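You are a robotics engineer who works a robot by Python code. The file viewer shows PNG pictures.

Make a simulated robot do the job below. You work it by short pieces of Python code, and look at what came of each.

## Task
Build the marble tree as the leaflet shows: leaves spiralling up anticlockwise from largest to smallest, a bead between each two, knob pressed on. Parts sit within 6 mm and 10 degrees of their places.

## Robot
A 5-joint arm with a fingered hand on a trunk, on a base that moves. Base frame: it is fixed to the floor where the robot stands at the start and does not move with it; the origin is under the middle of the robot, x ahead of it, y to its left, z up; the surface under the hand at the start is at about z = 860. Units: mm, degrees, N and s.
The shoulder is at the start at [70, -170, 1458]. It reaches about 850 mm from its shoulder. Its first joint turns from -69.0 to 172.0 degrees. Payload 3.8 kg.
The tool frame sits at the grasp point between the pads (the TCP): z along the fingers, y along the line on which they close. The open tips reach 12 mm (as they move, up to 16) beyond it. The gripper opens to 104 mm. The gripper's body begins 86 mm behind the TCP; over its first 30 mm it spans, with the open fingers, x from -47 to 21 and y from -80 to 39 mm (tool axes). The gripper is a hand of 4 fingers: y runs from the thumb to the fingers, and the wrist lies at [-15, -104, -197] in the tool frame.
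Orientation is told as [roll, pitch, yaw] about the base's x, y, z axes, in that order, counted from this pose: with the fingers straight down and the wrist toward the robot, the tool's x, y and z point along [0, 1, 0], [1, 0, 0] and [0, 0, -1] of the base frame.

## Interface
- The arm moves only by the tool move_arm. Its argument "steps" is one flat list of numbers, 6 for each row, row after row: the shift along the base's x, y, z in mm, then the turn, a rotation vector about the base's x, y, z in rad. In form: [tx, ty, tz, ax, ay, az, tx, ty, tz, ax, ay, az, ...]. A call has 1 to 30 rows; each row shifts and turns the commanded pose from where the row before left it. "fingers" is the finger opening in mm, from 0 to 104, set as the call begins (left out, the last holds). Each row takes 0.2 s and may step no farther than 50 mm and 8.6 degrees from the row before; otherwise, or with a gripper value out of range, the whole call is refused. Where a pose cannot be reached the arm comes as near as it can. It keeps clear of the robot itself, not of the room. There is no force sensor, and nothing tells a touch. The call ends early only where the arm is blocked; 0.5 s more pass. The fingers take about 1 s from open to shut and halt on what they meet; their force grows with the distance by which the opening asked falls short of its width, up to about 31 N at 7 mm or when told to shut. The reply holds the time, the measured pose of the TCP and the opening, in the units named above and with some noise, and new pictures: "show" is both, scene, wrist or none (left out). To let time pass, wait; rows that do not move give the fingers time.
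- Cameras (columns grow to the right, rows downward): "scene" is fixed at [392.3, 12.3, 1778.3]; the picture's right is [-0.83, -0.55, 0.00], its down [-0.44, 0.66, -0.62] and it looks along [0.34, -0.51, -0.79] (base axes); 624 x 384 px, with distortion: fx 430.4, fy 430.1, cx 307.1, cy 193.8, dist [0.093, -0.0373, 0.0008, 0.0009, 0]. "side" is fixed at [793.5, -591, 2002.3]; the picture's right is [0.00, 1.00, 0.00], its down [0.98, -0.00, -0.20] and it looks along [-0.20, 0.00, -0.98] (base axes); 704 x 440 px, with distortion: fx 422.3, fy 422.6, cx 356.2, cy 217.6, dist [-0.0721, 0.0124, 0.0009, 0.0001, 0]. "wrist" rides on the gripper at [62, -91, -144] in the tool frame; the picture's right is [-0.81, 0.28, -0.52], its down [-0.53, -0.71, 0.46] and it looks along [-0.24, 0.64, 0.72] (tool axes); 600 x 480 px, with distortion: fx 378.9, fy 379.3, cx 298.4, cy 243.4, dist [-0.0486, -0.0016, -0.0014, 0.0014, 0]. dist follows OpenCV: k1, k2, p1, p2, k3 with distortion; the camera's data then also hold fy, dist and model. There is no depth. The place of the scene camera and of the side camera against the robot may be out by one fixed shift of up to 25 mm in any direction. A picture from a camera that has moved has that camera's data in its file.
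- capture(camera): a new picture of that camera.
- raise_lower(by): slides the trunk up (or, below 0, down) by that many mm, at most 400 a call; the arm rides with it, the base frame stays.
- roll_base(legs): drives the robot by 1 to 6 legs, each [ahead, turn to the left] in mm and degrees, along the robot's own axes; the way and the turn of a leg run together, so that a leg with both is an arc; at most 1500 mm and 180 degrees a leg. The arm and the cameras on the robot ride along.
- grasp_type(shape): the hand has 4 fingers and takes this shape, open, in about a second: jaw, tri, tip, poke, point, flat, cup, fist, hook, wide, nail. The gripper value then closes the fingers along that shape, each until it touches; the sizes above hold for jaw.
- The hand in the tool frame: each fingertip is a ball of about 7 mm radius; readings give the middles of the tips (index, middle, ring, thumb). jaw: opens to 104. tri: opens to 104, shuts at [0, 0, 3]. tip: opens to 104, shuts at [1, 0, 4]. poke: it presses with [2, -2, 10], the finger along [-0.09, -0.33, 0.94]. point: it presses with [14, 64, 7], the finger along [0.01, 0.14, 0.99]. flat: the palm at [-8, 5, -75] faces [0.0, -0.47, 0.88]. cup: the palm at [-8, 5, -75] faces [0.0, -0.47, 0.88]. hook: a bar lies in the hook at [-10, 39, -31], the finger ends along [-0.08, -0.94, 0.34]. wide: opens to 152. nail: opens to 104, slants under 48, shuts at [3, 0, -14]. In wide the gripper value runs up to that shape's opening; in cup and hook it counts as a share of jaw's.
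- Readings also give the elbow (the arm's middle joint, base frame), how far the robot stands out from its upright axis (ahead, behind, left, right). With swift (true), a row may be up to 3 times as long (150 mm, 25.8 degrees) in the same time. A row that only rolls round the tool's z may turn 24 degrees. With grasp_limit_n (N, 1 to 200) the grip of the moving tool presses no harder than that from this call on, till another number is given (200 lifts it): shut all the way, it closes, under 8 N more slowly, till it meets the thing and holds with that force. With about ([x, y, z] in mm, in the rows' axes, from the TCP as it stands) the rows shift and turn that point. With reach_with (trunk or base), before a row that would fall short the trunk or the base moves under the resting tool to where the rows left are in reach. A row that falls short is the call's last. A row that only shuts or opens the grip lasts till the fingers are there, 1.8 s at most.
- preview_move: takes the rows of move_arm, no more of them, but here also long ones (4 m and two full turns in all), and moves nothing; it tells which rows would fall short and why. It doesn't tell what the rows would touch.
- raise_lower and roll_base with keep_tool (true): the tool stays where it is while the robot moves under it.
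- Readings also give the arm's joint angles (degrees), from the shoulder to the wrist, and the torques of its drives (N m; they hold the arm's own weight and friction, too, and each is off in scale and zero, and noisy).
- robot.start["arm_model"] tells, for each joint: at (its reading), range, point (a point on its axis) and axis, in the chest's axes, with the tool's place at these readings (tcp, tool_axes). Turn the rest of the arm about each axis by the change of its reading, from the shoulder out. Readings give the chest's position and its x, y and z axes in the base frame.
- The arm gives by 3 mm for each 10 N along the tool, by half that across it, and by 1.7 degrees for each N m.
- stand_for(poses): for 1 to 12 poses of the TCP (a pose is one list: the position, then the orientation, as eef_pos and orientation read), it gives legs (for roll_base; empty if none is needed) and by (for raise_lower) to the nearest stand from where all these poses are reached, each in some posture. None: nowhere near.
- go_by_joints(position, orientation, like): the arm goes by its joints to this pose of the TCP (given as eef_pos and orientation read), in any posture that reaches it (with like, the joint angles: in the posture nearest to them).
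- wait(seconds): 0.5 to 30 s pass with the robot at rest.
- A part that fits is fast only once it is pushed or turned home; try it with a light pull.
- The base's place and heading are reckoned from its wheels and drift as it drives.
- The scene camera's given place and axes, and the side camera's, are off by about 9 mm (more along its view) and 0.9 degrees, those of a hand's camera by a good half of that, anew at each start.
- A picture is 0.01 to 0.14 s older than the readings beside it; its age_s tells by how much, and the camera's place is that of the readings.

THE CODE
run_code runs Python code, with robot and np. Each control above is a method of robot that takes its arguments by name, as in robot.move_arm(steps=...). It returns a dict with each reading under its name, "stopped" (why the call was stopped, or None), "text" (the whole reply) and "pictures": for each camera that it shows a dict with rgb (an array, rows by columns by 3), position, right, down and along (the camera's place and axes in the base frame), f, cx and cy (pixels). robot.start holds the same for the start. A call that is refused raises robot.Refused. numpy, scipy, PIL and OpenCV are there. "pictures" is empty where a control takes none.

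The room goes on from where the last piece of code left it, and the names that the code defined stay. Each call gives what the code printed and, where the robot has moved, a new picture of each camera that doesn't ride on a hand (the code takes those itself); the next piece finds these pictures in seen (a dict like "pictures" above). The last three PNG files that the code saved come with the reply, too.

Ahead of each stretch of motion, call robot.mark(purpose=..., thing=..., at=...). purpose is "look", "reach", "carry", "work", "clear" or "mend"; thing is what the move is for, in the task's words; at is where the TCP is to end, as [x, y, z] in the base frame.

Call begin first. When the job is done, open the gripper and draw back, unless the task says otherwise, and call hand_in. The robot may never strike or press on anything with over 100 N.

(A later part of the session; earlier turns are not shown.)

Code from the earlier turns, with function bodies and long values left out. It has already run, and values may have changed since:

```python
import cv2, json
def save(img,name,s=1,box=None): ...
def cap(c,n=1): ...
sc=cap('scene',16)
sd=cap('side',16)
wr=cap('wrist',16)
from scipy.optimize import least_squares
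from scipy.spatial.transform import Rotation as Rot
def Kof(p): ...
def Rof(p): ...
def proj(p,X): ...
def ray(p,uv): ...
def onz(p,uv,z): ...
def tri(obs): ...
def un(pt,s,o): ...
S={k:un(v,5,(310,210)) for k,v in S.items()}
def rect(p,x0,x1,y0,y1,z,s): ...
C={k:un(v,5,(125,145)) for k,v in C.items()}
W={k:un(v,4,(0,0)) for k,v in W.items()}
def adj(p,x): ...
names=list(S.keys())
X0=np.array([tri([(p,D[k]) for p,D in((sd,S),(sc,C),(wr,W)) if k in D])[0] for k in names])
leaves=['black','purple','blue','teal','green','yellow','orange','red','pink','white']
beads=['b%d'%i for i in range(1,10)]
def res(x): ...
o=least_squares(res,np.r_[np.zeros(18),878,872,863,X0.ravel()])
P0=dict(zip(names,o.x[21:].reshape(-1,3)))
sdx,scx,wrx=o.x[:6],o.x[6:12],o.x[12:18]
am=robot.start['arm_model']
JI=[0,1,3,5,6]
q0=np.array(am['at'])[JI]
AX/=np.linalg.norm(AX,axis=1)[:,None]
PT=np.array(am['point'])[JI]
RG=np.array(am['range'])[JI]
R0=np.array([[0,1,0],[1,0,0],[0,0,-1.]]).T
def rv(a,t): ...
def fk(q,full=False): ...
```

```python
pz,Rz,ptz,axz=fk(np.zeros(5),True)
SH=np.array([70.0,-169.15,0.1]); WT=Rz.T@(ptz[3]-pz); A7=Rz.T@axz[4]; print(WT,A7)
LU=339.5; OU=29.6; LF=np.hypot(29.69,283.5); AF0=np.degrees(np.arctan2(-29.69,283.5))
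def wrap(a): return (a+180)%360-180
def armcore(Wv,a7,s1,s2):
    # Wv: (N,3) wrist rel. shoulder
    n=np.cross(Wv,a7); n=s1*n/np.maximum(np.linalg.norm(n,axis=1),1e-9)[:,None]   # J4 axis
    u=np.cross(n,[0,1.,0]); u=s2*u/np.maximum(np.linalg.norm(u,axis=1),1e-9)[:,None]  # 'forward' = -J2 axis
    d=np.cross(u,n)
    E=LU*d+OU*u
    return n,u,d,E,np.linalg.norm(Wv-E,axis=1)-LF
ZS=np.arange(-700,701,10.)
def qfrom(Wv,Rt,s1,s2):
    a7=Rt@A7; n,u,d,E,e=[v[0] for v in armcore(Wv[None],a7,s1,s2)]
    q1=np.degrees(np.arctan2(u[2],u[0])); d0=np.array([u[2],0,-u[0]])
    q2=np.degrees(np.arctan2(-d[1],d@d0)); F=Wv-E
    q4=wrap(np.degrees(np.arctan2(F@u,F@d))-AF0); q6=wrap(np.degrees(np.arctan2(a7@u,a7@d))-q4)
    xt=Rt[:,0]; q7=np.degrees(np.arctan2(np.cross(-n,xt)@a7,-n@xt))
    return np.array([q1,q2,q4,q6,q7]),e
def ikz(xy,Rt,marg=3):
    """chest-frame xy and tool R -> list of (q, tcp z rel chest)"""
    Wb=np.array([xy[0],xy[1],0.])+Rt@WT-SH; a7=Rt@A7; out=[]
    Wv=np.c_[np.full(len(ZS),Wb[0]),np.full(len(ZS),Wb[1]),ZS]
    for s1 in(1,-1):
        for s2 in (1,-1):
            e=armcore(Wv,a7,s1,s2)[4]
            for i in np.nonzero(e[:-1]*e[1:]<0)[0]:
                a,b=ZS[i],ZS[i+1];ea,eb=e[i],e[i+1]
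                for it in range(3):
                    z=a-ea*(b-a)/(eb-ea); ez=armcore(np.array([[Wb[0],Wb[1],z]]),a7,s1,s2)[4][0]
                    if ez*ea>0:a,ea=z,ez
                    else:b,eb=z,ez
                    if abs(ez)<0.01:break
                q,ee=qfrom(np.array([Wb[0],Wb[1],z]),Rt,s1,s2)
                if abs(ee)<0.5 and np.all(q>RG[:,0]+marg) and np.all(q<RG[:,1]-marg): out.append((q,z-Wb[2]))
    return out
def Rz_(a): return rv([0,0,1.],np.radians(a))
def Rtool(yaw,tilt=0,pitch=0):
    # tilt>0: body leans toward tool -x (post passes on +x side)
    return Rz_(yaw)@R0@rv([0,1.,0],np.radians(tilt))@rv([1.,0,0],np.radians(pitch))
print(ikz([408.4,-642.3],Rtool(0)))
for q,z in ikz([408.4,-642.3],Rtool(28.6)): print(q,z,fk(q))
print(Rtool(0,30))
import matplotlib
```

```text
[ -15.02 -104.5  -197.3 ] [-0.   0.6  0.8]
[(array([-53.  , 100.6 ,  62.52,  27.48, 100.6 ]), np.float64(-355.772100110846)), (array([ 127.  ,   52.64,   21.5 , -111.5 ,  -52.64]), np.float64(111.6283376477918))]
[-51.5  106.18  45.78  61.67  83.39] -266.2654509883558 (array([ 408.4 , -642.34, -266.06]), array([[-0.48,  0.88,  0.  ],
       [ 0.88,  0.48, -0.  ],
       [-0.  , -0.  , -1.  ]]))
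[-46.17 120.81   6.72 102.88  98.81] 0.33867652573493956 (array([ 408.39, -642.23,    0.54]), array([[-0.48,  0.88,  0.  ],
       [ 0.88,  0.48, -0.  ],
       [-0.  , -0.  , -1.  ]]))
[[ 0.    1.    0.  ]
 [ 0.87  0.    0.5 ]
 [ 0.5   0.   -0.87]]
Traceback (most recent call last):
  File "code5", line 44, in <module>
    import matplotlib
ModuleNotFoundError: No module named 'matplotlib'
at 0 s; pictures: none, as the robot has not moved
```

```python
def elbow(q): return fk(q,True)[2][2]
def feas(xy,Rt,ztcp,emin=960):
    out=[]
    for q,z in ikz(xy,Rt):
        ch=ztcp-z
        if ch>1485 or ch<600 or q[0]>110: continue
        if ch+elbow(q)[2]<emin: continue
        out.append((q,ch))
    return out
def rng(v):
    if not v: return '-'
    s=[];a=v[0];p=a
    for x in v[1:]+[1e9]:
        if x-p>10.1: s.append('%d..%d'%(a,p));a=x
        p=x
    return ','.join(s)
import time;t=time.time()
for tilt in (0,35,60,-60):
    print('tilt',tilt)
    for x in (800,700,600,500,400,300,200,100,0,-100):
        print('%4d'%x,end=' ')
        for y in (300,150,0,-150,-300,-450,-600,-750,-900):
            v=[yw for yw in range(-180,180,10) if feas([x,y],Rtool(yw,tilt),870)]
            print('%-17s'%rng(v),end='')
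        print()
print(time.time()-t)
```

```text
tilt 0
 800 -                -                -                -                -                -                -                -                -                
 700 -                -                20..20           -                -20..-20         -                -                -                -                
 600 -                -                20..20           -                -20..-20         -50..-40,-10..20 -60..-60,-10..-10-                -                
 500 -                -                30..30           -                -30..-30,0..60   -70..-50,-10..70 -90..-70,-20..20 -70..-50         -                
 400 -                -                170..170         -                -30..120         -170..-160,-90..-50,-20..90-160..-80,-30..60-110..-100,-30..-10-                
 300 -                -                -                80..90           -30..-20,0..70,90..110-140..50         -150..-140,-40..50-150..-130,-40..0-                
 200 -                -                -                0..0,70..70      0..20            -120..-70,-10..30-60..40          -180..-180,-50..10-                
 100 -                -                -                -                10..10           -110..-100,10..10-20..20          -60..10          -                
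   0 -                -                -                -                -150..-150       -120..-120       -10..20          -80..-20         -                
-100 -                -                -                -                -                -130..-130,10..10-110..-110,-20..10-90..-70         -                
tilt 35
 800 -                -                -                -                -                -                -                -                -                
 700 -                -                -                -                -                -70..-70,-50..-40-                -                -                
 600 -                -                -                -                -40..-40         -80..-60,-30..-20-90..-90         -90..-90         -                
 500 -                -                -                -                -50..-50,-30..10 -90..-70,-50..10 -110..-90,-60..-20-120..-110       -                
 400 -                -                -                10..20           -60..60          -100..-80,-50..60,80..80-140..0          -150..-110,-70..-50-                
 300 -                -                140..140         30..60           -40..90          -110..-110,-40..40,150..150-170..-110,-60..20-180..-120,-90..-40-140..-140,-100..-100
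 200 -                -                -                50..90           -30..0           -30..10          -120..-120,-50..30-180..-120,-100..-40,150..170-160..-160       
 100 -                -                120..120         -                -20..-20         -180..-180,-30..-10-60..10          -170..-140,-80..-60-180..-180       
   0 -                -                -                -                -                -180..-170,-30..-20-160..-150,-40..0-                -                
-100 -                -                -                -                160..160         -180..-180,-30..-20-160..-160       -                -130..-130       
tilt 60
 800 -                -                -                -                -                -                -                -                -                
 700 -                -                -40..-40         -                -                -70..-60         -80..-70         -                -                
 600 -                -                -                -50..-50         -60..-40         -80..-70         -90..-80         -90..-90         -                
 500 -                -                -                -                -50..0           -60..-10         -110..-100,-80..-30-110..-100       -                
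 400 -                -                -                -10..10          -50..30          -50..20          -70..-20         -140..-140,-90..-60-130..-130,-110..-100
 300 -                -                -                -40..40          -40..90          -50..60          -140..-130,-60..0-130..-130,-80..-50-150..-120       
 200 -                -                -                30..70           -40..10,130..130 -50..20          -150..-140,-60..-10-160..-140       -170..-170,-100..-100
 100 -                -                -                90..90           -40..-20         -50..0,140..140  -180..-160,-40..-20,130..170-180..-150,150..170-150..-150,170..170
   0 -                -                -60..-60         -                -40..-30         -40..-10         -180..-170,150..170-180..-160,150..170-160..-150,160..160
-100 -                -                -60..-60         -                -40..-40         -20..-20,160..160-180..-180,160..170-180..-170,170..170-160..-160       
tilt -60
 800 -                -                -                -                -                -                -                -                -                
 700 -                -                -                -                -                30..30           30..30           -                -                
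 600 -                -                -                -                -                30..70           20..50           0..20            -                
 500 -                -                -                -                60..110          20..110          10..80           -10..40          -                
 400 -                -                -                100..130         50..150          50..140          -20..-10,30..100 -30..-10,10..60  -20..-20,0..0    
 300 -                -                -                120..160         60..140          60..130          -40..-20,40..110 -60..-20,20..70  -40..-30,-10..20 
 200 -                -                -                -180..-160,40..4060..80           60..100          -60..-40,40..110 -90..-40,30..60  -60..-30,-10..10 
 100 -                -                -                40..40           60..60           -120..-120,60..80-130..-50,50..100-110..-50        -70..-40         
   0 -                -                -                -                60..60           60..70           -110..-70        -130..-60        -60..-50         
-100 -                -                -                -                -                -100..-90,60..70 -110..-80        -90..-70         -                
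42.90067481994629
at 0 s; pictures: none, as the robot has not moved
```

```python
sdA,scA,wrA=adj(sd,sdx),adj(sc,scx),adj(wr,wrx)
e=P0['m3']-P0['m2']; TH=np.degrees(np.arctan2(e[1],e[0])); print('mat dir',TH, np.linalg.norm(e), np.linalg.norm(P0['m4']-P0['m3']))
for pt in [(163,102),(560,228),(82,290),(300,146)]: print('edge',onz(sdA,pt,856))
a,b=onz(sdA,(163,102),856)[0],onz(sdA,(545,223),856)[0]
print(np.degrees(np.arctan2(*(b-a)[[1,0]])))
# leaflet rectification
def rectq(p,O,A,B,w,h):
    s,t=np.meshgrid(np.linspace(0,1,w),np.linspace(0,1,h)); X=O+s.reshape(-1,1)*A+t.reshape(-1,1)*B
    uv=proj(p,X); return cv2.remap(p['rgb'].astype(np.float32),uv[:,0].reshape(h,w).astype(np.float32),uv[:,1].reshape(h,w).astype(np.float32),cv2.INTER_LANCZOS4)
A=P0['L2']-P0['L1']; B=(P0['L4']-P0['L1']+P0['L3']-P0['L2'])/2
print(np.linalg.norm(A),np.linalg.norm(B))
save(rectq(scA,P0['L1'],A,B,1400,1000),'a.png')
save(sd['rgb'],'b.png',2)
save(sc['rgb'],'c.png',2)
# leaf tips
TS={'blue':(312,233),'red':(627,241),'green':(707,434),'purple':(260,320),'teal':(532,573),'yellow':(367,697),'black':(993,686),'orange':(836,726),'pink':(865,296),'white':(619,730)}
TC={'blue':(1110,361),'red':(905,603),'green':(686,553),'purple':(1053,281),'teal':(692,354),'yellow':(696,187),'black':(266,648),'orange':(370,491),'pink':(696,781),'white':(516,334)}
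for k in TS:
    X,r=tri([(sdA,un(TS[k],5,(310,210))),(scA,un(TC[k],5,(125,145)))]); d=X-P0[k]
    print(k,X,np.hypot(*d[:2]).round(1),np.degrees(np.arctan2(d[1],d[0])).round(1),np.round(r,1).tolist())
```

```text
mat dir 73.54396747188177 521.9851752117415 331.96506721331104
edge [[  218.19 -1176.89   856.  ]]
edge [[596.35 -28.01 856.  ]]
edge [[  771.99 -1354.57   856.  ]]
edge [[ 359.08 -762.28  856.  ]]
71.7927121006403
422.0034564898157 303.1881578955753
blue [ 674.02 -559.08  864.17] 110.4 -105.5 [[-0.4, -0.7], [-0.8, -0.0]]
red [ 680.84 -387.25  866.03] 80.4 158.8 [[0.1, 0.2], [0.3, 0.0]]
green [ 782.92 -348.91  868.81] 97.1 -8.5 [[-0.1, -0.2], [-0.2, -0.0]]
purple [ 722.7  -586.19  865.45] 115.8 165.5 [[0.0, 0.0], [0.0, 0.0]]
teal [ 854.21 -443.69  863.39] 103.5 -105.5 [[-0.3, -0.4], [-0.5, -0.0]]
yellow [ 917.68 -531.1   865.61] 93.0 -3.4 [[-0.1, -0.2], [-0.2, -0.0]]
black [ 914.15 -202.21  868.97] 120.9 -20.6 [[-0.3, -0.3], [-0.5, -0.0]]
orange [ 931.69 -288.57  872.09] 84.6 -30.4 [[-0.7, -0.8], [-1.1, -0.1]]
pink [ 709.45 -260.6   869.28] 74.2 -163.8 [[-0.3, -0.4], [-0.6, -0.0]]
white [ 934.16 -400.7   868.71] 68.3 -118.3 [[-0.3, -0.4], [-0.5, -0.0]]
at 0 s; pictures: a.png, b.png, c.png
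```

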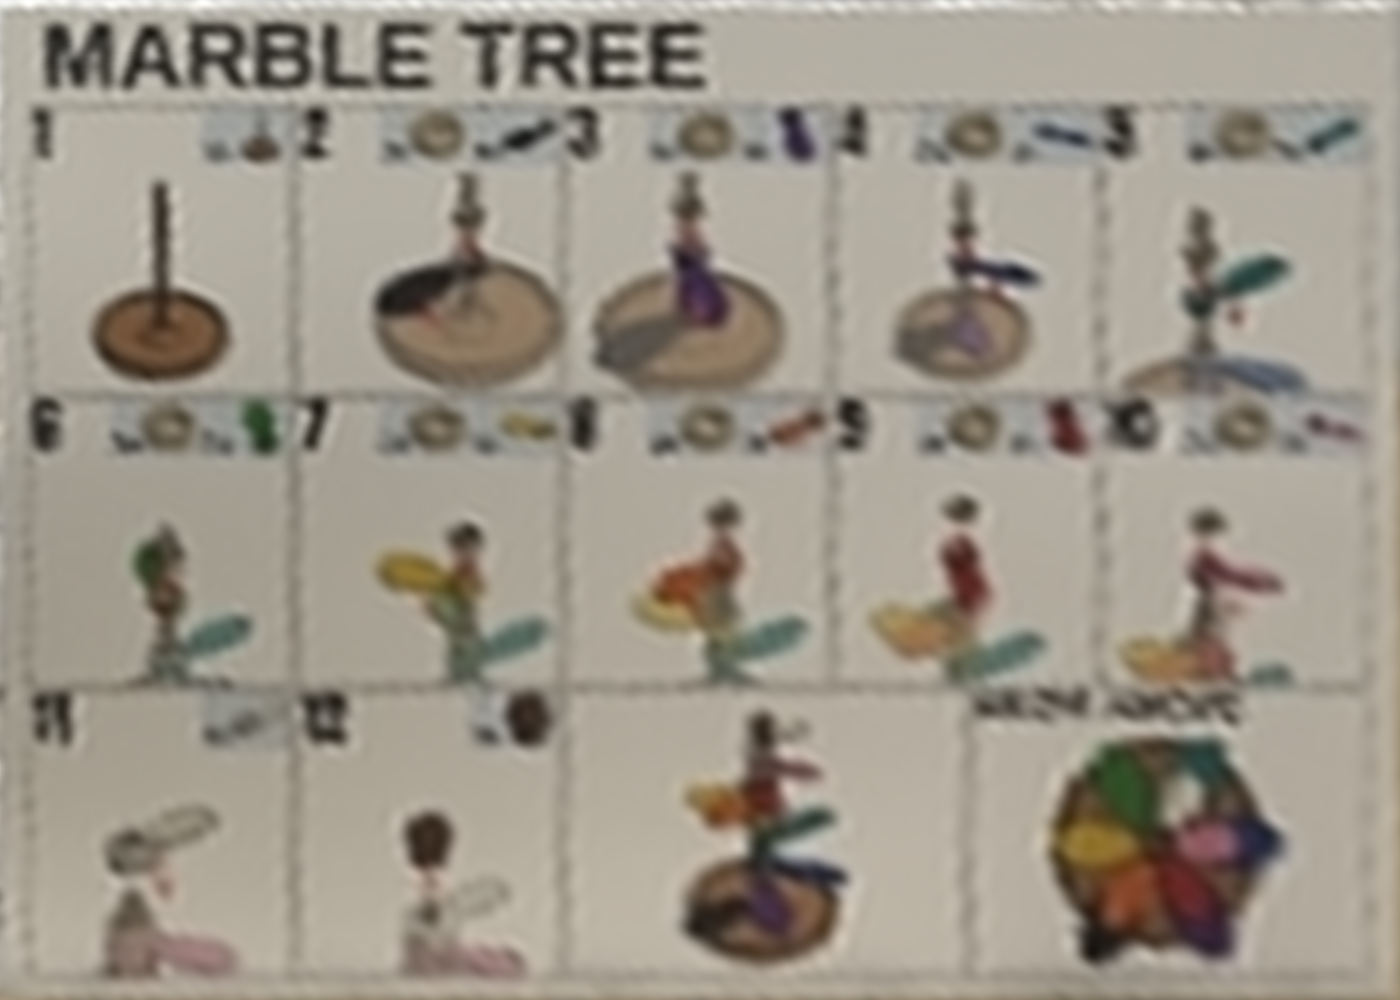

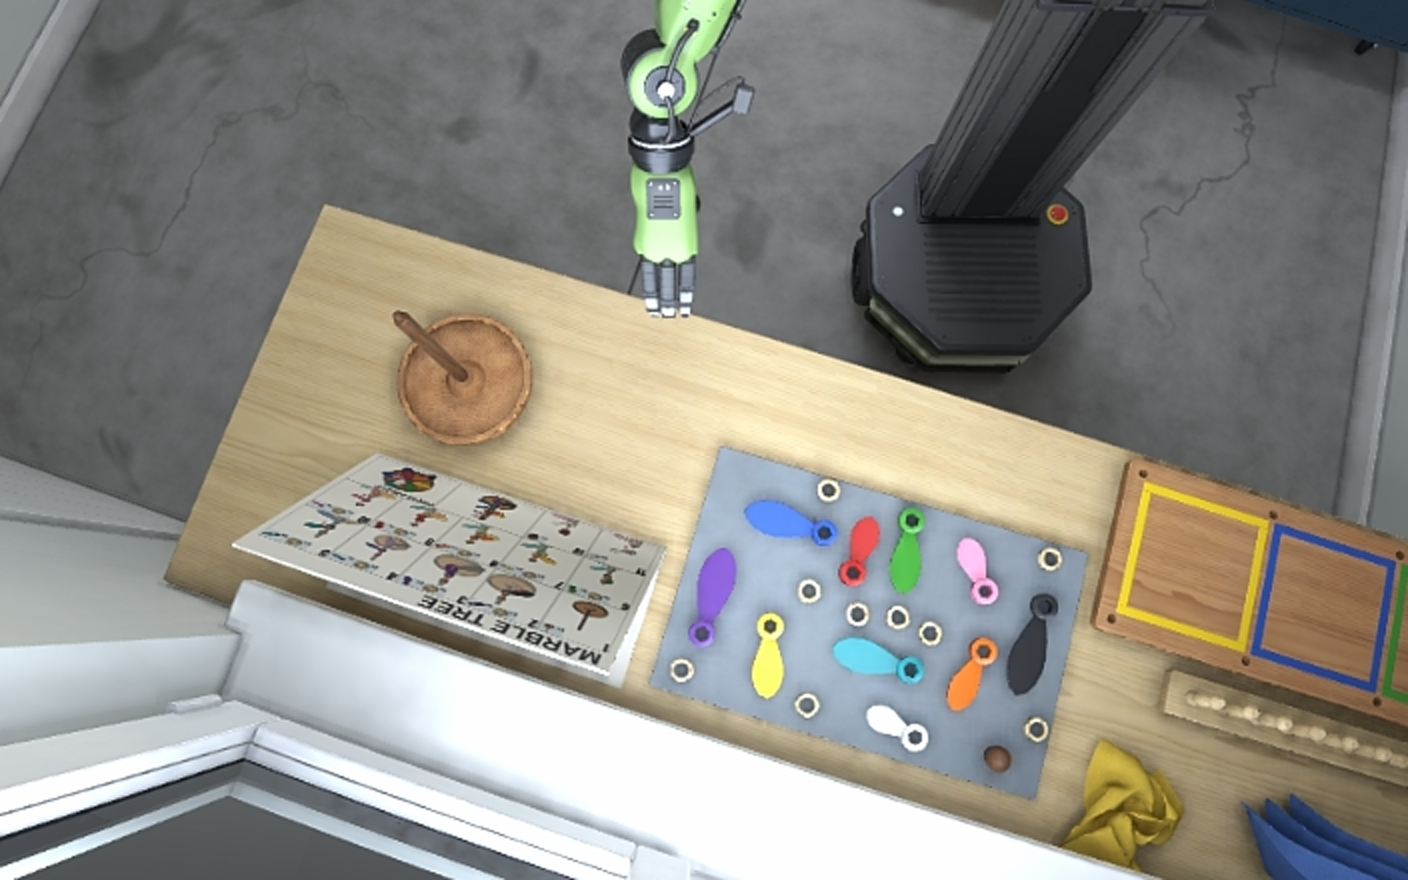

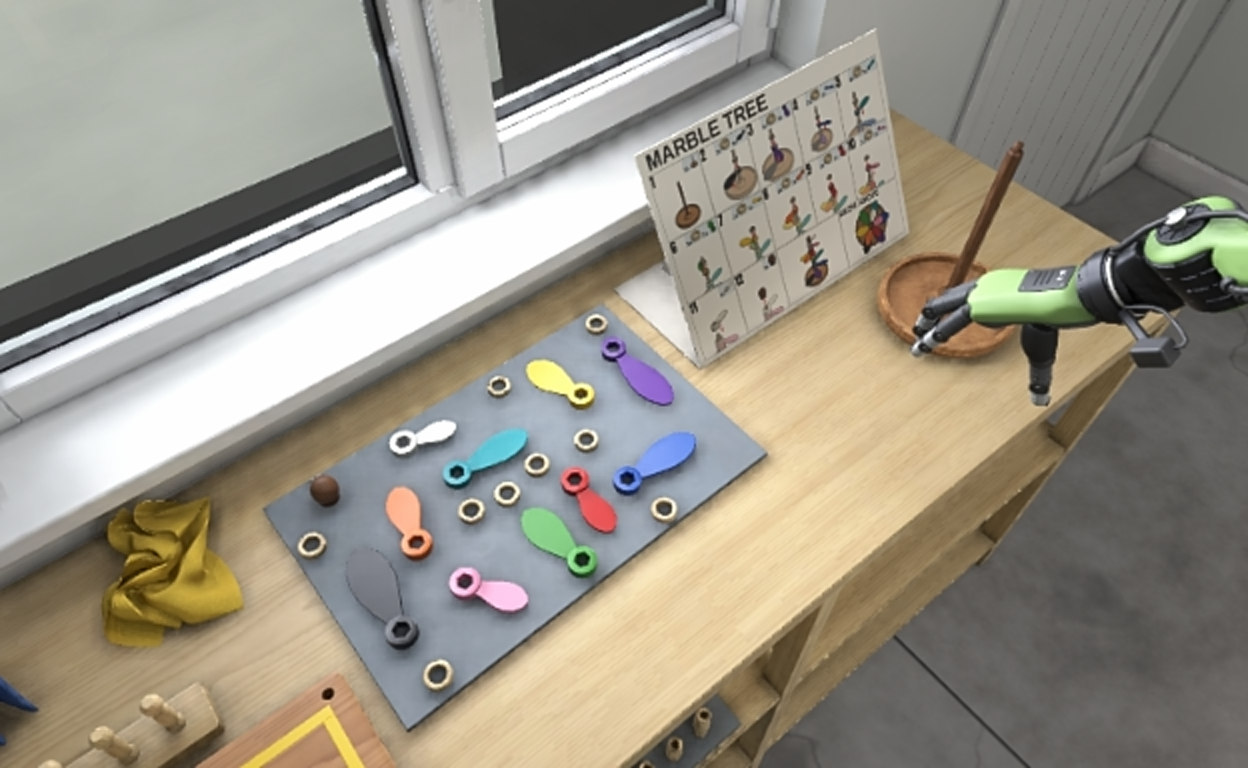

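```python
TA=73.0
def uv_(X):
    X=np.atleast_2d(X); c,s=np.cos(np.radians(TA)),np.sin(np.radians(TA)); return np.c_[X[:,0]*s-X[:,1]*c,X[:,0]*c+X[:,1]*s,X[:,2]]
def xy_(u,v):
    c,s=np.cos(np.radians(TA)),np.sin(np.radians(TA)); return np.array([u*s+v*c,-u*c+v*s])
h=lambda p:un(p,2,(0,0))
for n,pt,z in [('edge',(326,205),856),('edge',(1100,449),856),('edge',(800,346),856),('backcorner',(164,580),856),('rwall',(0,185),0),('rwall',(98,0),0),('lwall',(1338,500),0),('lwall',(1395,80),0),('blue',(1225,3),400),('blue',(1400,52),400),('blueleg',(1358,50),0),('radiator',(180,522),0),('board',(1130,460),870),('board',(1092,628),870)]:
    print(n,uv_(onz(sdA,h(pt),z)))
print('scene edge',uv_(onz(scA,[h((625,762)),h((1100,375))],856)))
print('scene corner floor',uv_(onz(scA,[h((1135,167)),h((1240,215)),h((985,565))],0)))
# sill
for z in (900,920,940,960,980,1000):
    print(z,uv_(onz(sdA,[h((700,735)),h((1000,838)),h((245,581))],z))[:,:2].ravel(),uv_(onz(scA,[h((0,560)),h((300,388)),h((600,228))],z))[:,0],'low',uv_(onz(scA,[h((0,590)),h((300,415))],z))[:,0])
for k in names: print(k,uv_(P0[k])[0],end='; ')
V=onz(wrA,[un(p,5,(340,330)) for p in[(449,443),(432,461),(437,501),(462,520)]],891)
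print();print(V); d=np.diff(V,axis=0); print(np.degrees(np.arctan2(d[:,1],d[:,0])),np.linalg.norm(d,axis=1))
for z in (100,200,300): print(z,onz(sdA,[h((853,285)),h((1090,280)),h((935,367)),h((1020,368)),h((940,350)),h((1022,352)),h((1086,205)),h((870,200))],z)[:,:2].round().tolist())
save(wr['rgb'],'a.png',12,(405,395,520,450))
save(wr['rgb'],'b.png',8,(40,20,230,180))
```

```text
edge [[  553.71 -1062.09   856.  ]]
edge [[576.74 116.88 856.  ]]
edge [[ 558.83 -328.42  856.  ]]
backcorner [[ 1133.89 -1070.64   856.  ]]
rwall [[  462.26 -2500.98     0.  ]]
rwall [[ -138.05 -2497.71     0.  ]]
lwall [[ 253.13 1081.97    0.  ]]
lwall [[-993.25 1090.82    0.  ]]
blue [[-669.91  387.22  400.  ]]
blue [[-686.8   807.91  400.  ]]
blueleg [[-1053.28   972.87     0.  ]]
radiator [[ 1140.61 -1625.89     0.  ]]
board [[583.68 155.57 870.  ]]
board [[822.25 152.52 870.  ]]
scene edge [[ 561.31  -24.23  856.  ]
 [ 545.06 -823.17  856.  ]]
scene corner floor [[ 1089.84 -2488.49     0.  ]
 [  781.56 -2516.61     0.  ]
 [  542.06 -1038.7      0.  ]]
900 [1097.32 -309.63 1109.76   85.37 1093.45 -936.23] [1145.81 1159.11 1152.2 ] low [1109.55 1120.68]
920 [1094.4  -310.36 1106.62   77.47 1090.6  -925.6 ] [1128.66 1141.66 1134.9 ] low [1093.23 1104.1 ]
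940 [1091.49 -311.09 1103.48   69.57 1087.76 -914.97] [1111.51 1124.21 1117.61] low [1076.9  1087.52]
960 [1088.57 -311.83 1100.34   61.68 1084.91 -904.34] [1094.37 1106.76 1100.32] low [1060.57 1070.94]
980 [1085.66 -312.56 1097.2    53.78 1082.06 -893.71] [1077.22 1089.31 1083.03] low [1044.25 1054.36]
1000 [1082.74 -313.29 1094.06   45.88 1079.22 -883.08] [1060.07 1071.86 1065.73] low [1027.92 1037.79]
blue [ 805.14 -227.23  875.54]; red [ 844.47 -177.23  875.39]; green [ 754.68 -119.19  875.47]; pink [816.73  -1.19 875.5 ]; black [812.69  81.49 875.47]; orange [893.01  16.06 875.52]; teal [943.82 -71.09 875.55]; white [1023.85  -43.06  875.55]; yellow [ 942.43 -261.39  875.71]; purple [ 978.16 -344.24  875.49]; b1 [ 747.09 -236.82  870.69]; b2 [ 884.03 -225.18  870.63]; b3 [ 894.54 -155.09  870.74]; b4 [ 883.15 -103.2   870.74]; b5 [890.93 -56.81 870.69]; b6 [748.98  75.8  870.7 ]; b7 [969.72 109.19 870.72]; b8 [1025.07 -187.32  870.71]; b9 [1030.33 -355.31  870.73]; knob [1019.48   64.85  880.97]; m2 [ 729.7  -393.7   860.34]; m3 [724.74 128.26 860.34]; m4 [1056.69  132.06  860.35]; m1 [1061.3  -389.34  860.36]; tip [ 745.89 -755.76 1144.28]; L1 [1036.54 -425.86 1119.58]; L2 [1031.99 -847.84 1119.76]; L3 [ 879.71 -846.33  859.73]; L4 [ 883.88 -423.98  855.5 ]; foot [ 747.31 -759.95  891.36]; 
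[[ 499.82 -940.28  891.  ]
 [ 493.28 -935.06  891.  ]
 [ 484.55 -937.74  891.  ]
 [ 483.27 -946.48  891.  ]]
[ 141.42 -162.96  -98.33] [8.36 9.13 8.83]
100 [[51.0, -261.0], [31.0, 322.0], [254.0, -74.0], [255.0, 130.0], [212.0, -59.0], [216.0, 138.0], [-167.0, 331.0], [-171.0, -210.0]]
200 [[90.0, -279.0], [71.0, 273.0], [282.0, -102.0], [283.0, 91.0], [243.0, -88.0], [246.0, 99.0], [-117.0, 282.0], [-120.0, -231.0]]
300 [[129.0, -297.0], [111.0, 224.0], [311.0, -130.0], [311.0, 52.0], [273.0, -117.0], [276.0, 59.0], [-66.0, 233.0], [-69.0, -252.0]]
at 0 s; pictures: a.png, b.png
```

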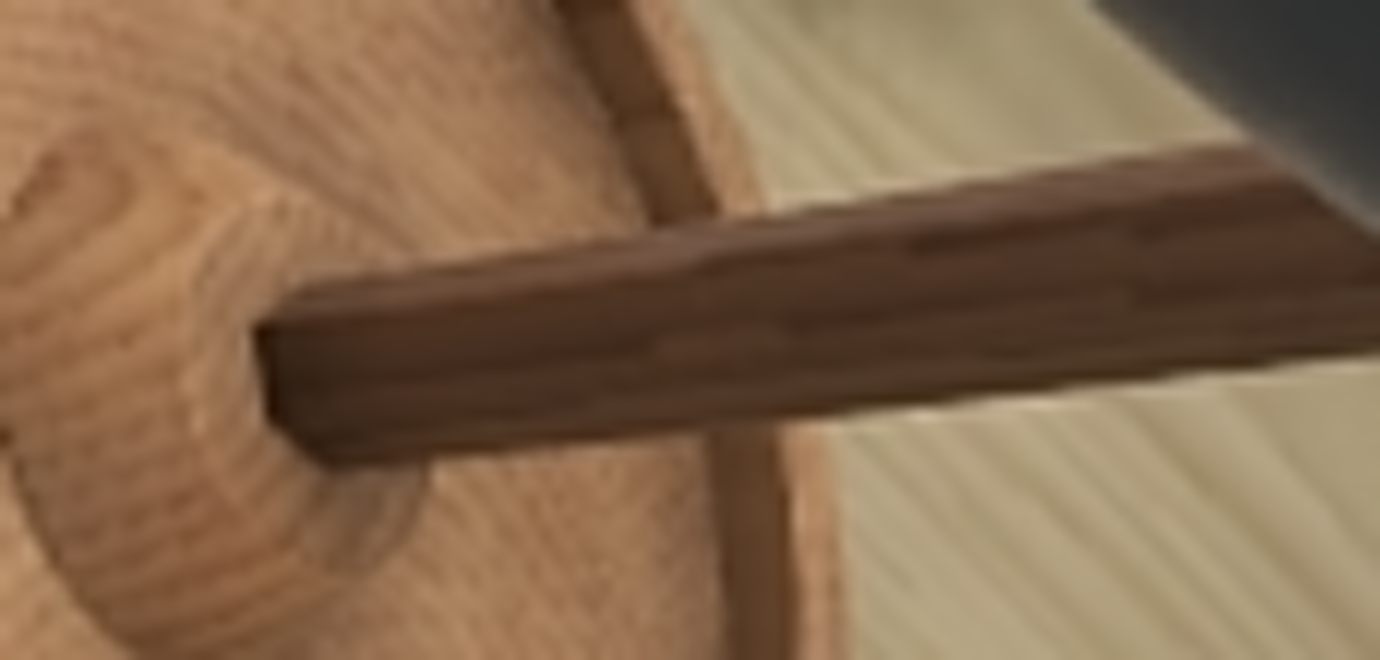

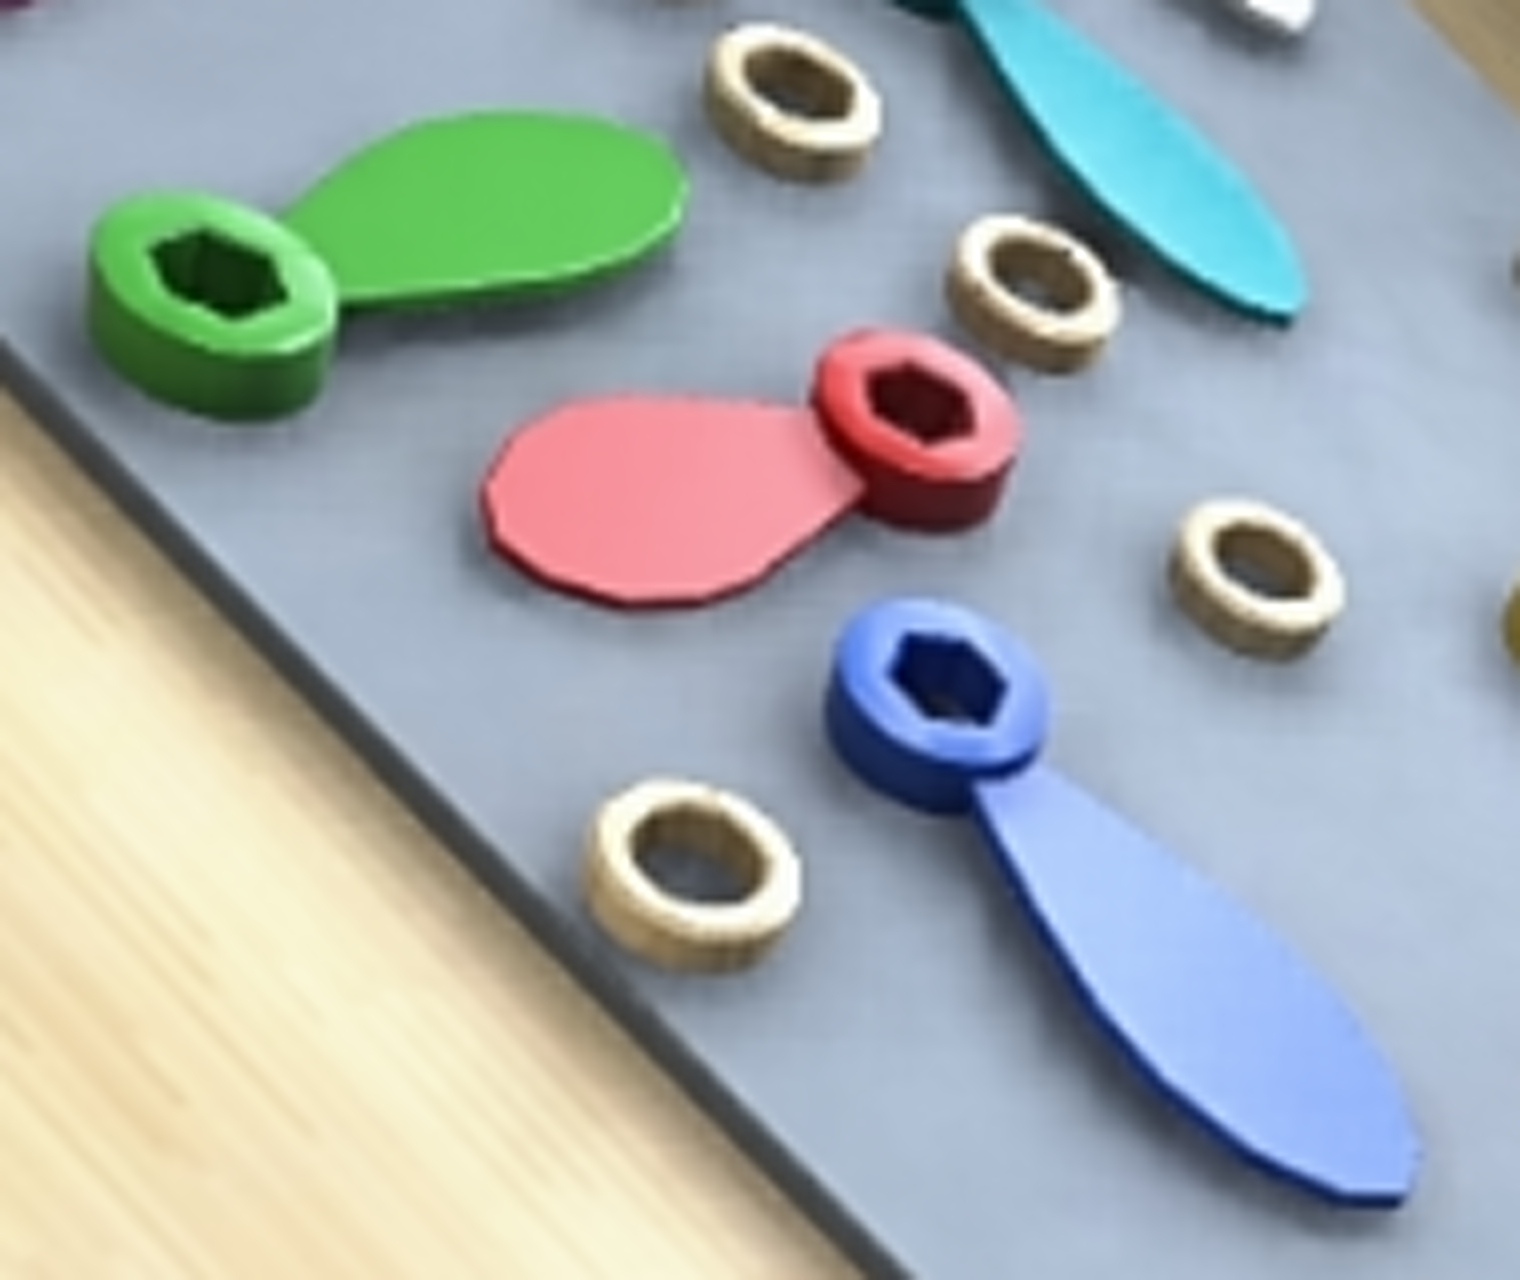

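```python
robot.mark(purpose="reach",thing="largest leaf (black)",at=[801,-160,868])
r=robot.grasp_type(shape='tip'); print(r['text'])
sc1=cap('scene',8); sd1=cap('side',8); wr1=cap('wrist',4)
save(sc1['rgb'],'a.png',7,(440,85,624,215))
save(sd1['rgb'],'b.png',7,(290,0,400,170))
save(wr1['rgb'],'c.png',2)
```

```text
time_s: 0.9
eef_pos: [408.0, -642.9, 1101.5]
orientation: [0.0, 0.0, 0.1]
grip_width: 103.2
shape: tip
fingertips: [[2.2, 59.1, 2.7], [-7.8, -3.6, -42.1], [-25.2, -7.2, -49.9], [0.5, -59.0, 1.7]]
joint angles: [-53.0, 100.6, 0.0, 62.5, 0.0, 27.5, 100.6]
joint torques: [7.23, 10.18, 1.03, -2.51, 0.23, 0.08, 0.23]
elbow: [138.4, -503.8, 1472.5]
trunk travel left (down, up): [-910.0, 30.0]
robot x, y, heading: [3.2, 2.0, 0.2]
stands out: [475.0, 272.0, 309.0, 707.0]
chest position: [-0.1, -0.5, 1457.6]
chest axes: [[1.0, 0.0, 0.0], [0.0, 1.0, 0.0003], [0.0, -0.0003, 1.0]]
at 1 s; pictures: scene, side, a.png, b.png, c.png
```

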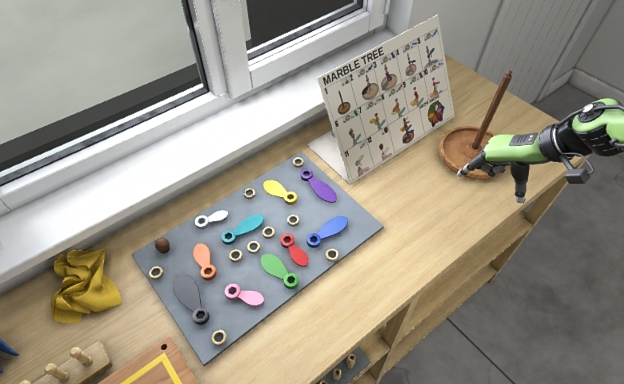

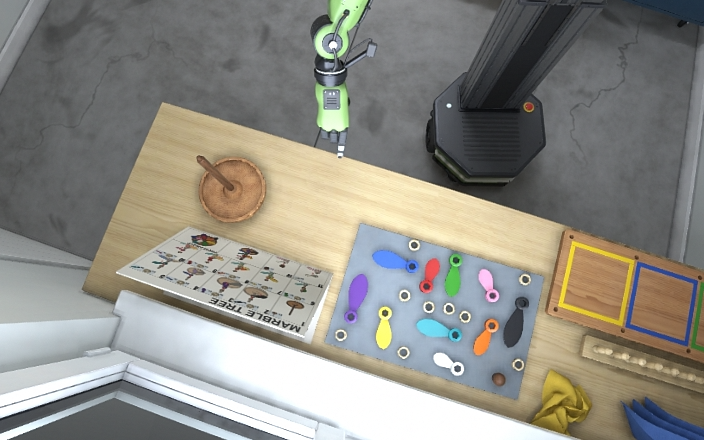

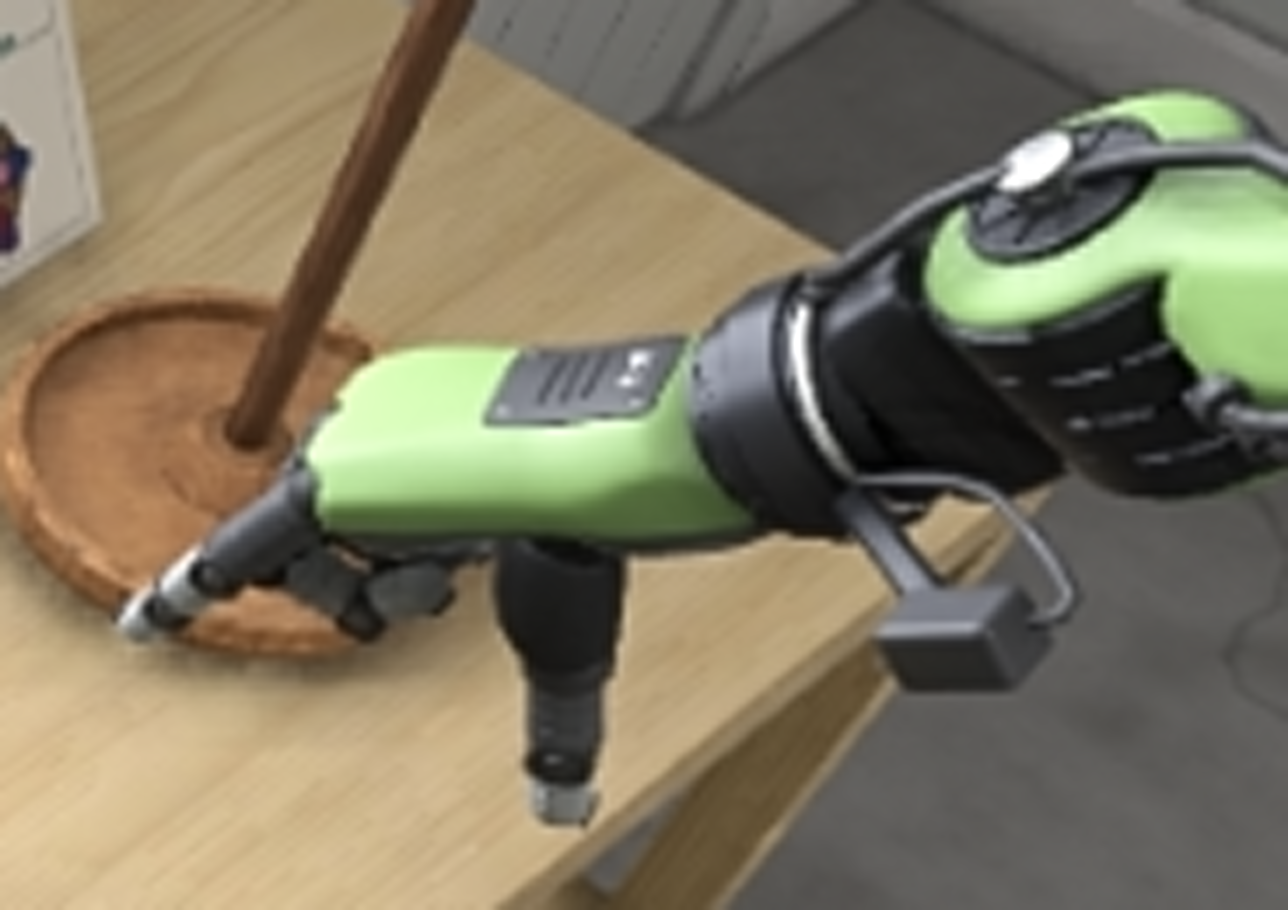

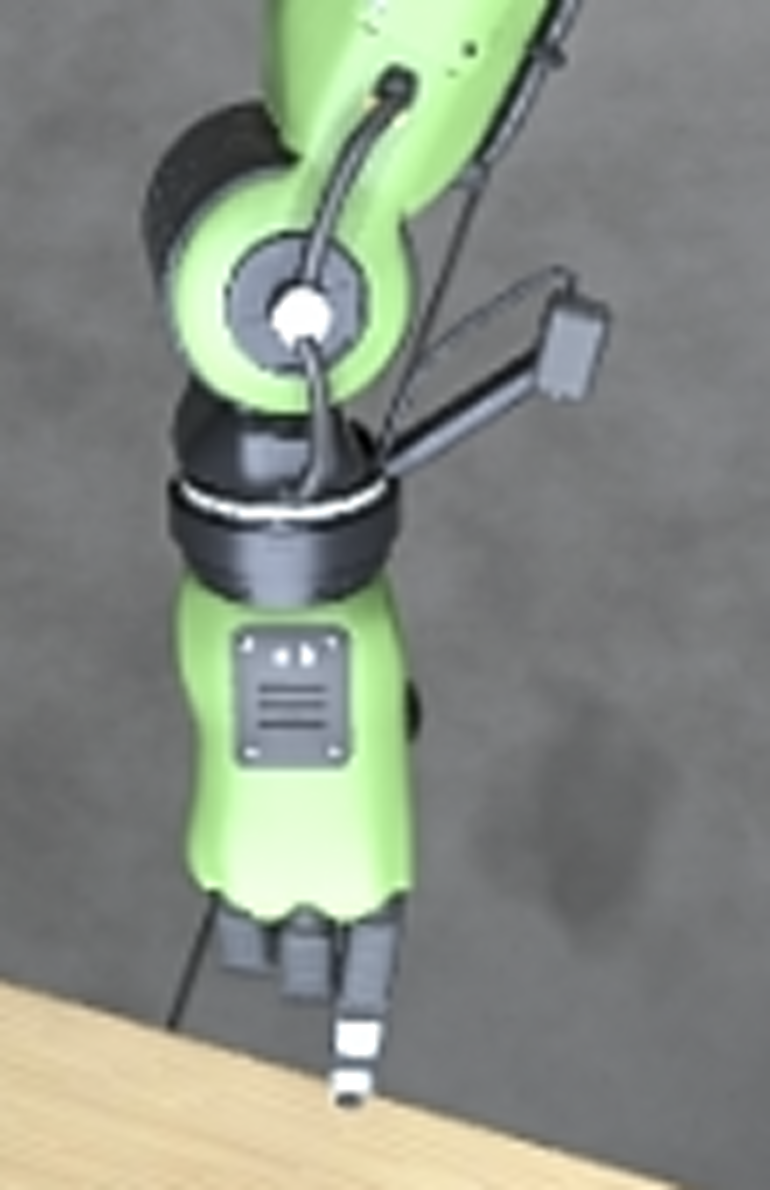

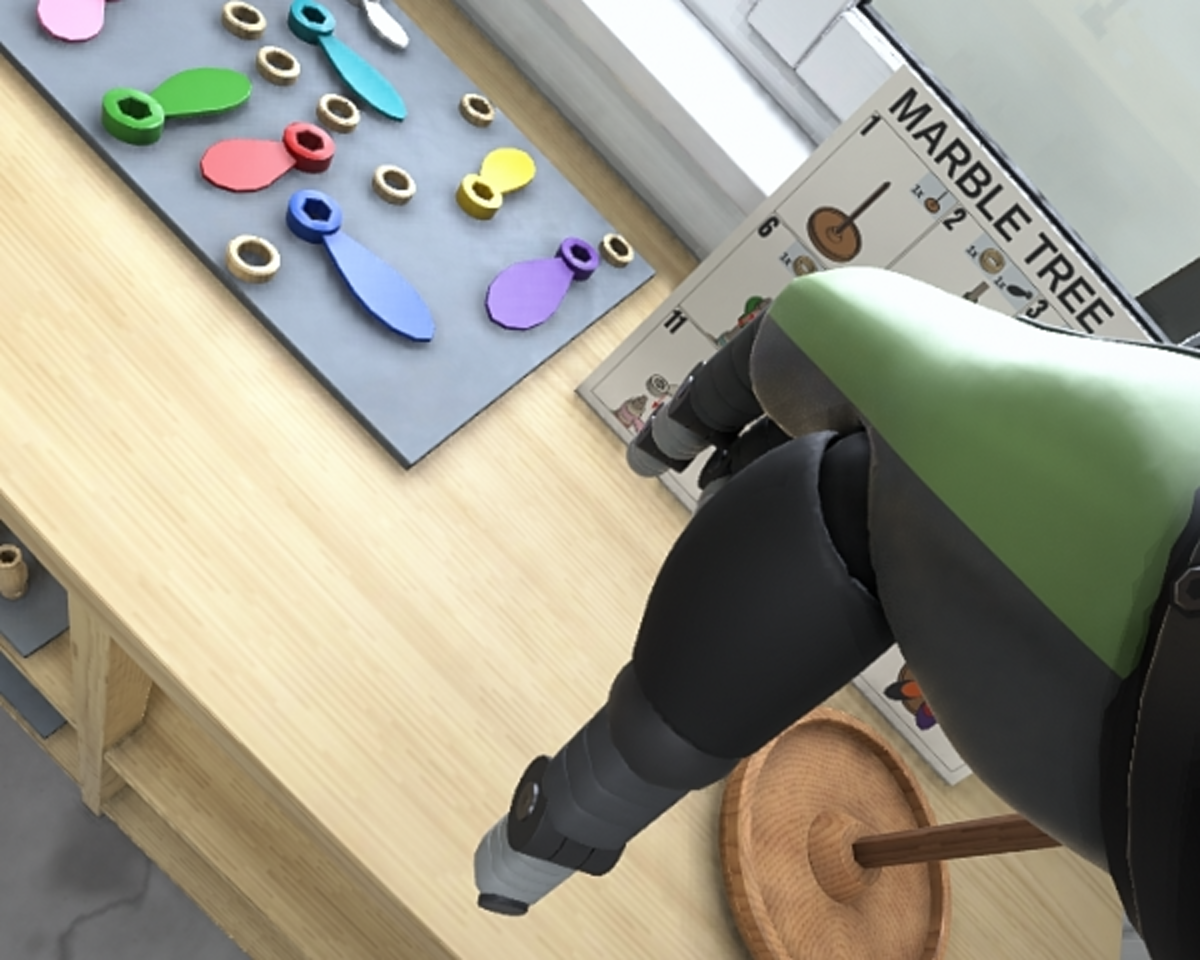

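```python
TILT=30.
UPT=Rtool(0,TILT).T@np.array([0,0,1.]); print(UPT)
PINCH=np.array([1.,0,4.])
def fam(q1,q2,q4,br,up=None):
    """vectorised: posture with level grip. returns q(5), pinch point, yaw, elbow, wrist, R"""
    up=UPT if up is None else up
    a,b,c=np.radians(q1),np.radians(q2),np.radians(q4); Z=np.zeros_like(a)
    u=np.stack([np.cos(a),Z,np.sin(a)],-1); d0=np.stack([np.sin(a),Z,-np.cos(a)],-1)
    d=d0*np.cos(b)[...,None]+np.stack([Z,-np.sin(b),Z],-1); n=np.cross(d,u)
    E=LU*d+OU*u; f=c+np.radians(AF0); Wv=E+LF*(d*np.cos(f)[...,None]+u*np.sin(f)[...,None])
    k=up@A7; m=np.hypot(d[...,2],u[...,2]); ph=np.arctan2(u[...,2],d[...,2])
    with np.errstate(invalid='ignore'): g=ph+br*np.arccos(k/m)
    a7=d*np.cos(g)[...,None]+u*np.sin(g)[...,None]; q6=wrap(np.degrees(g)-q4)
    az=np.degrees(np.arctan2(a7[...,1],a7[...,0]))
    tl=np.degrees(np.arctan2(up[0],-up[2])); Rb=Rtool(0,tl); a0=Rb@A7; yaw=wrap(az-np.degrees(np.arctan2(a0[1],a0[0])))
    cy,sy=np.cos(np.radians(yaw)),np.sin(np.radians(yaw))
    rot=lambda v:np.stack([cy*v[0]-sy*v[1],sy*v[0]+cy*v[1],Z+v[2]],-1)
    xt=rot(Rb[:,0]); q7=np.degrees(np.arctan2((np.cross(-n,xt)*a7).sum(-1),(-n*xt).sum(-1)))
    P=SH+Wv+rot(Rb@(PINCH-WT))
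    return np.stack([q1,q2,q4,q6,q7],-1),P,yaw,SH+E,SH+Wv
q,P,yw,E,Wr=fam(np.array(-40.),np.array(90.),np.array(60.),1); print(q,P,yw); p,R=fk(q); print(p+R@PINCH, R.T@[0,0,1], R[:,1])
q,P,yw,E,Wr=fam(np.array(-40.),np.array(90.),np.array(60.),-1); print(q,P,yw); p,R=fk(q); print(p+R@PINCH, R.T@[0,0,1], R[:,1])
G=np.meshgrid(np.arange(-62,120,2.5),np.arange(-15,143,2.5),np.arange(8,140,2.5),[1,-1],indexing='ij'); G=[g.ravel() for g in G]
def metrics(G):
    q,P,yw,E,Wr=fam(*G); J=[]
    for i in range(3):
        H=[g.astype(float) for g in G]; H[i]=H[i]+0.01; q2,P2,y2,_,_=fam(*H)
        J.append(np.c_[(P2-P),wrap(y2-yw),wrap(q2-q)]/0.01)
    J=np.stack(J,-1); ok=np.isfinite(J).all((1,2)); J[~ok]=np.random.rand(9,3)
    Ji=np.linalg.pinv(J[:,[0,1,3]]); D=J@Ji   # d(all)/d(x,y,yaw)
    sc_=np.array([20,20,3.]); dq=np.linalg.norm(D[:,4:]*sc_,axis=2).max(1); dz=np.linalg.norm(D[:,2]*sc_,axis=1)
    return q,P,yw,E,Wr,dq,dz,ok
Q,PP,YW,EE,WW,DQ,DZ,ok=metrics(G)
ok&=(np.abs(Q[:,3])<108)&(np.abs(Q[:,4])<165)&(PP[:,2]>-560)&(EE[:,2]-PP[:,2]>110)&(np.hypot(PP[:,0],PP[:,1])>520)
BR=G[3][ok]; Q,PP,YW,EE,WW,DQ,DZ=[a[ok] for a in (Q,PP,YW,EE,WW,DQ,DZ)]
print(len(Q))
RAD=np.hypot(PP[:,0],PP[:,1]); BEAR=np.degrees(np.arctan2(PP[:,1],PP[:,0])); REL=wrap(YW-BEAR)
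for zmin in (-550,-305):
  print('zmin',zmin,' rows: radius, cols: yaw rel. to bearing; best joint change for 20mm/3deg')
  print('    ',' '.join('%4d'%a for a in range(-180,180,15)))
  for r0 in range(550,1050,50):
    s=(np.abs(RAD-r0)<25)&(PP[:,2]>zmin)
    print('%4d'%r0,' '.join(('%4.0f'%DQ[s&(np.abs(wrap(REL-a))<5)].min() if (s&(np.abs(wrap(REL-a))<5)).any() else '   -') for a in range(-180,180,15)))
```

```text
[ 0.5   0.   -0.87]
[-40.  90.  60.  nan  nan] [    nan     nan -333.52] nan
[nan nan nan] [nan nan nan] [nan nan nan]
[-40.  90.  60.  nan  nan] [    nan     nan -333.52] nan
[nan nan nan] [nan nan nan] [nan nan nan]
43037
zmin -550  rows: radius, cols: yaw rel. to bearing; best joint change for 20mm/3deg
     -180 -165 -150 -135 -120 -105  -90  -75  -60  -45  -30  -15    0   15   30   45   60   75   90  105  120  135  150  165
 550   17   11    -    -    -    -    -    6    6    7    8    3    8    5    5    4    4    5    5    5    5    6    -    -
 600    -    9   12    -    -    -    6    6    6    6    7    9    7    5    5    5    5    5    5    6    6    8    -    -
 650    -    9    -    -    -    6    6    6    6    6    7    8    6    5    5    5    5    6    6    7   10    -    -    -
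 700    -    -    -    -    8    6    6    6    6    6    8    7    5    5    5    6    6    8   12    -    -    -    -    -
 750    -    -    -    8    5    5    6    6    6    7   11    6    5    5    6    7    9    -    -    -    -    -    -    -
 800    -    -    -   10    7    5    5    6    7    8   11    6    6    6    7   17    -    -    -    -    -    -    -    -
 850    -    -    -    -   12    7    6    6    7   10   10    6    6    8   17    -    -    -    -    -    -    -    -    -
 900    -    -    -    -    -   17    8    7    7   12   15    9    9   33    -    -    -    -    -    -    -    -    -    -
 950    -    -    -    -    -    -    -   11    9   11   20   21    -    -    -    -    -    -    -    -    -    -    -    -
1000    -    -    -    -    -    -    -    -    -    -    -    -    -    -    -    -    -    -    -    -    -    -    -    -
zmin -305  rows: radius, cols: yaw rel. to bearing; best joint change for 20mm/3deg
     -180 -165 -150 -135 -120 -105  -90  -75  -60  -45  -30  -15    0   15   30   45   60   75   90  105  120  135  150  165
 550    -    -    -    -    -    -    -    -    -    -    -    -    8    7    6    6    5    5    5    6    5    6    -    -
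 600    -    -    -    -    -    -    -    -    -    -    -    -    7    6    6    6    6    6    6    6    6    8    -    -
 650    -    -    -    -    -    -    -    -    -    -    -    8    6    6    6    6    6    6    7    8   10    -    -    -
 700    -    -    -    -    -    -    -    -    -    -    -    7    6    6    6    6    7    8   12    -    -    -    -    -
 750    -    -    -   17    -    -    -    -    -    -    -    6    6    6    7    7   10    -    -    -    -    -    -    -
 800    -    -    -   16   16    -    -   15    -    -   41    6    6    7    8   17    -    -    -    -    -    -    -    -
 850    -    -    -    -   17   17   57   15   15   19   15    7    7    9   17    -    -    -    -    -    -    -    -    -
 900    -    -    -    -    -   17   12   14   16   19   15   10   10   33    -    -    -    -    -    -    -    -    -    -
 950    -    -    -    -    -    -    -   13   13   14   20   21    -    -    -    -    -    -    -    -    -    -    -    -
1000    -    -    -    -    -    -    -    -    -    -    -    -    -    -    -    -    -    -    -    -    -    -    -    -
at 1 s; pictures: none, as the robot has not moved
```

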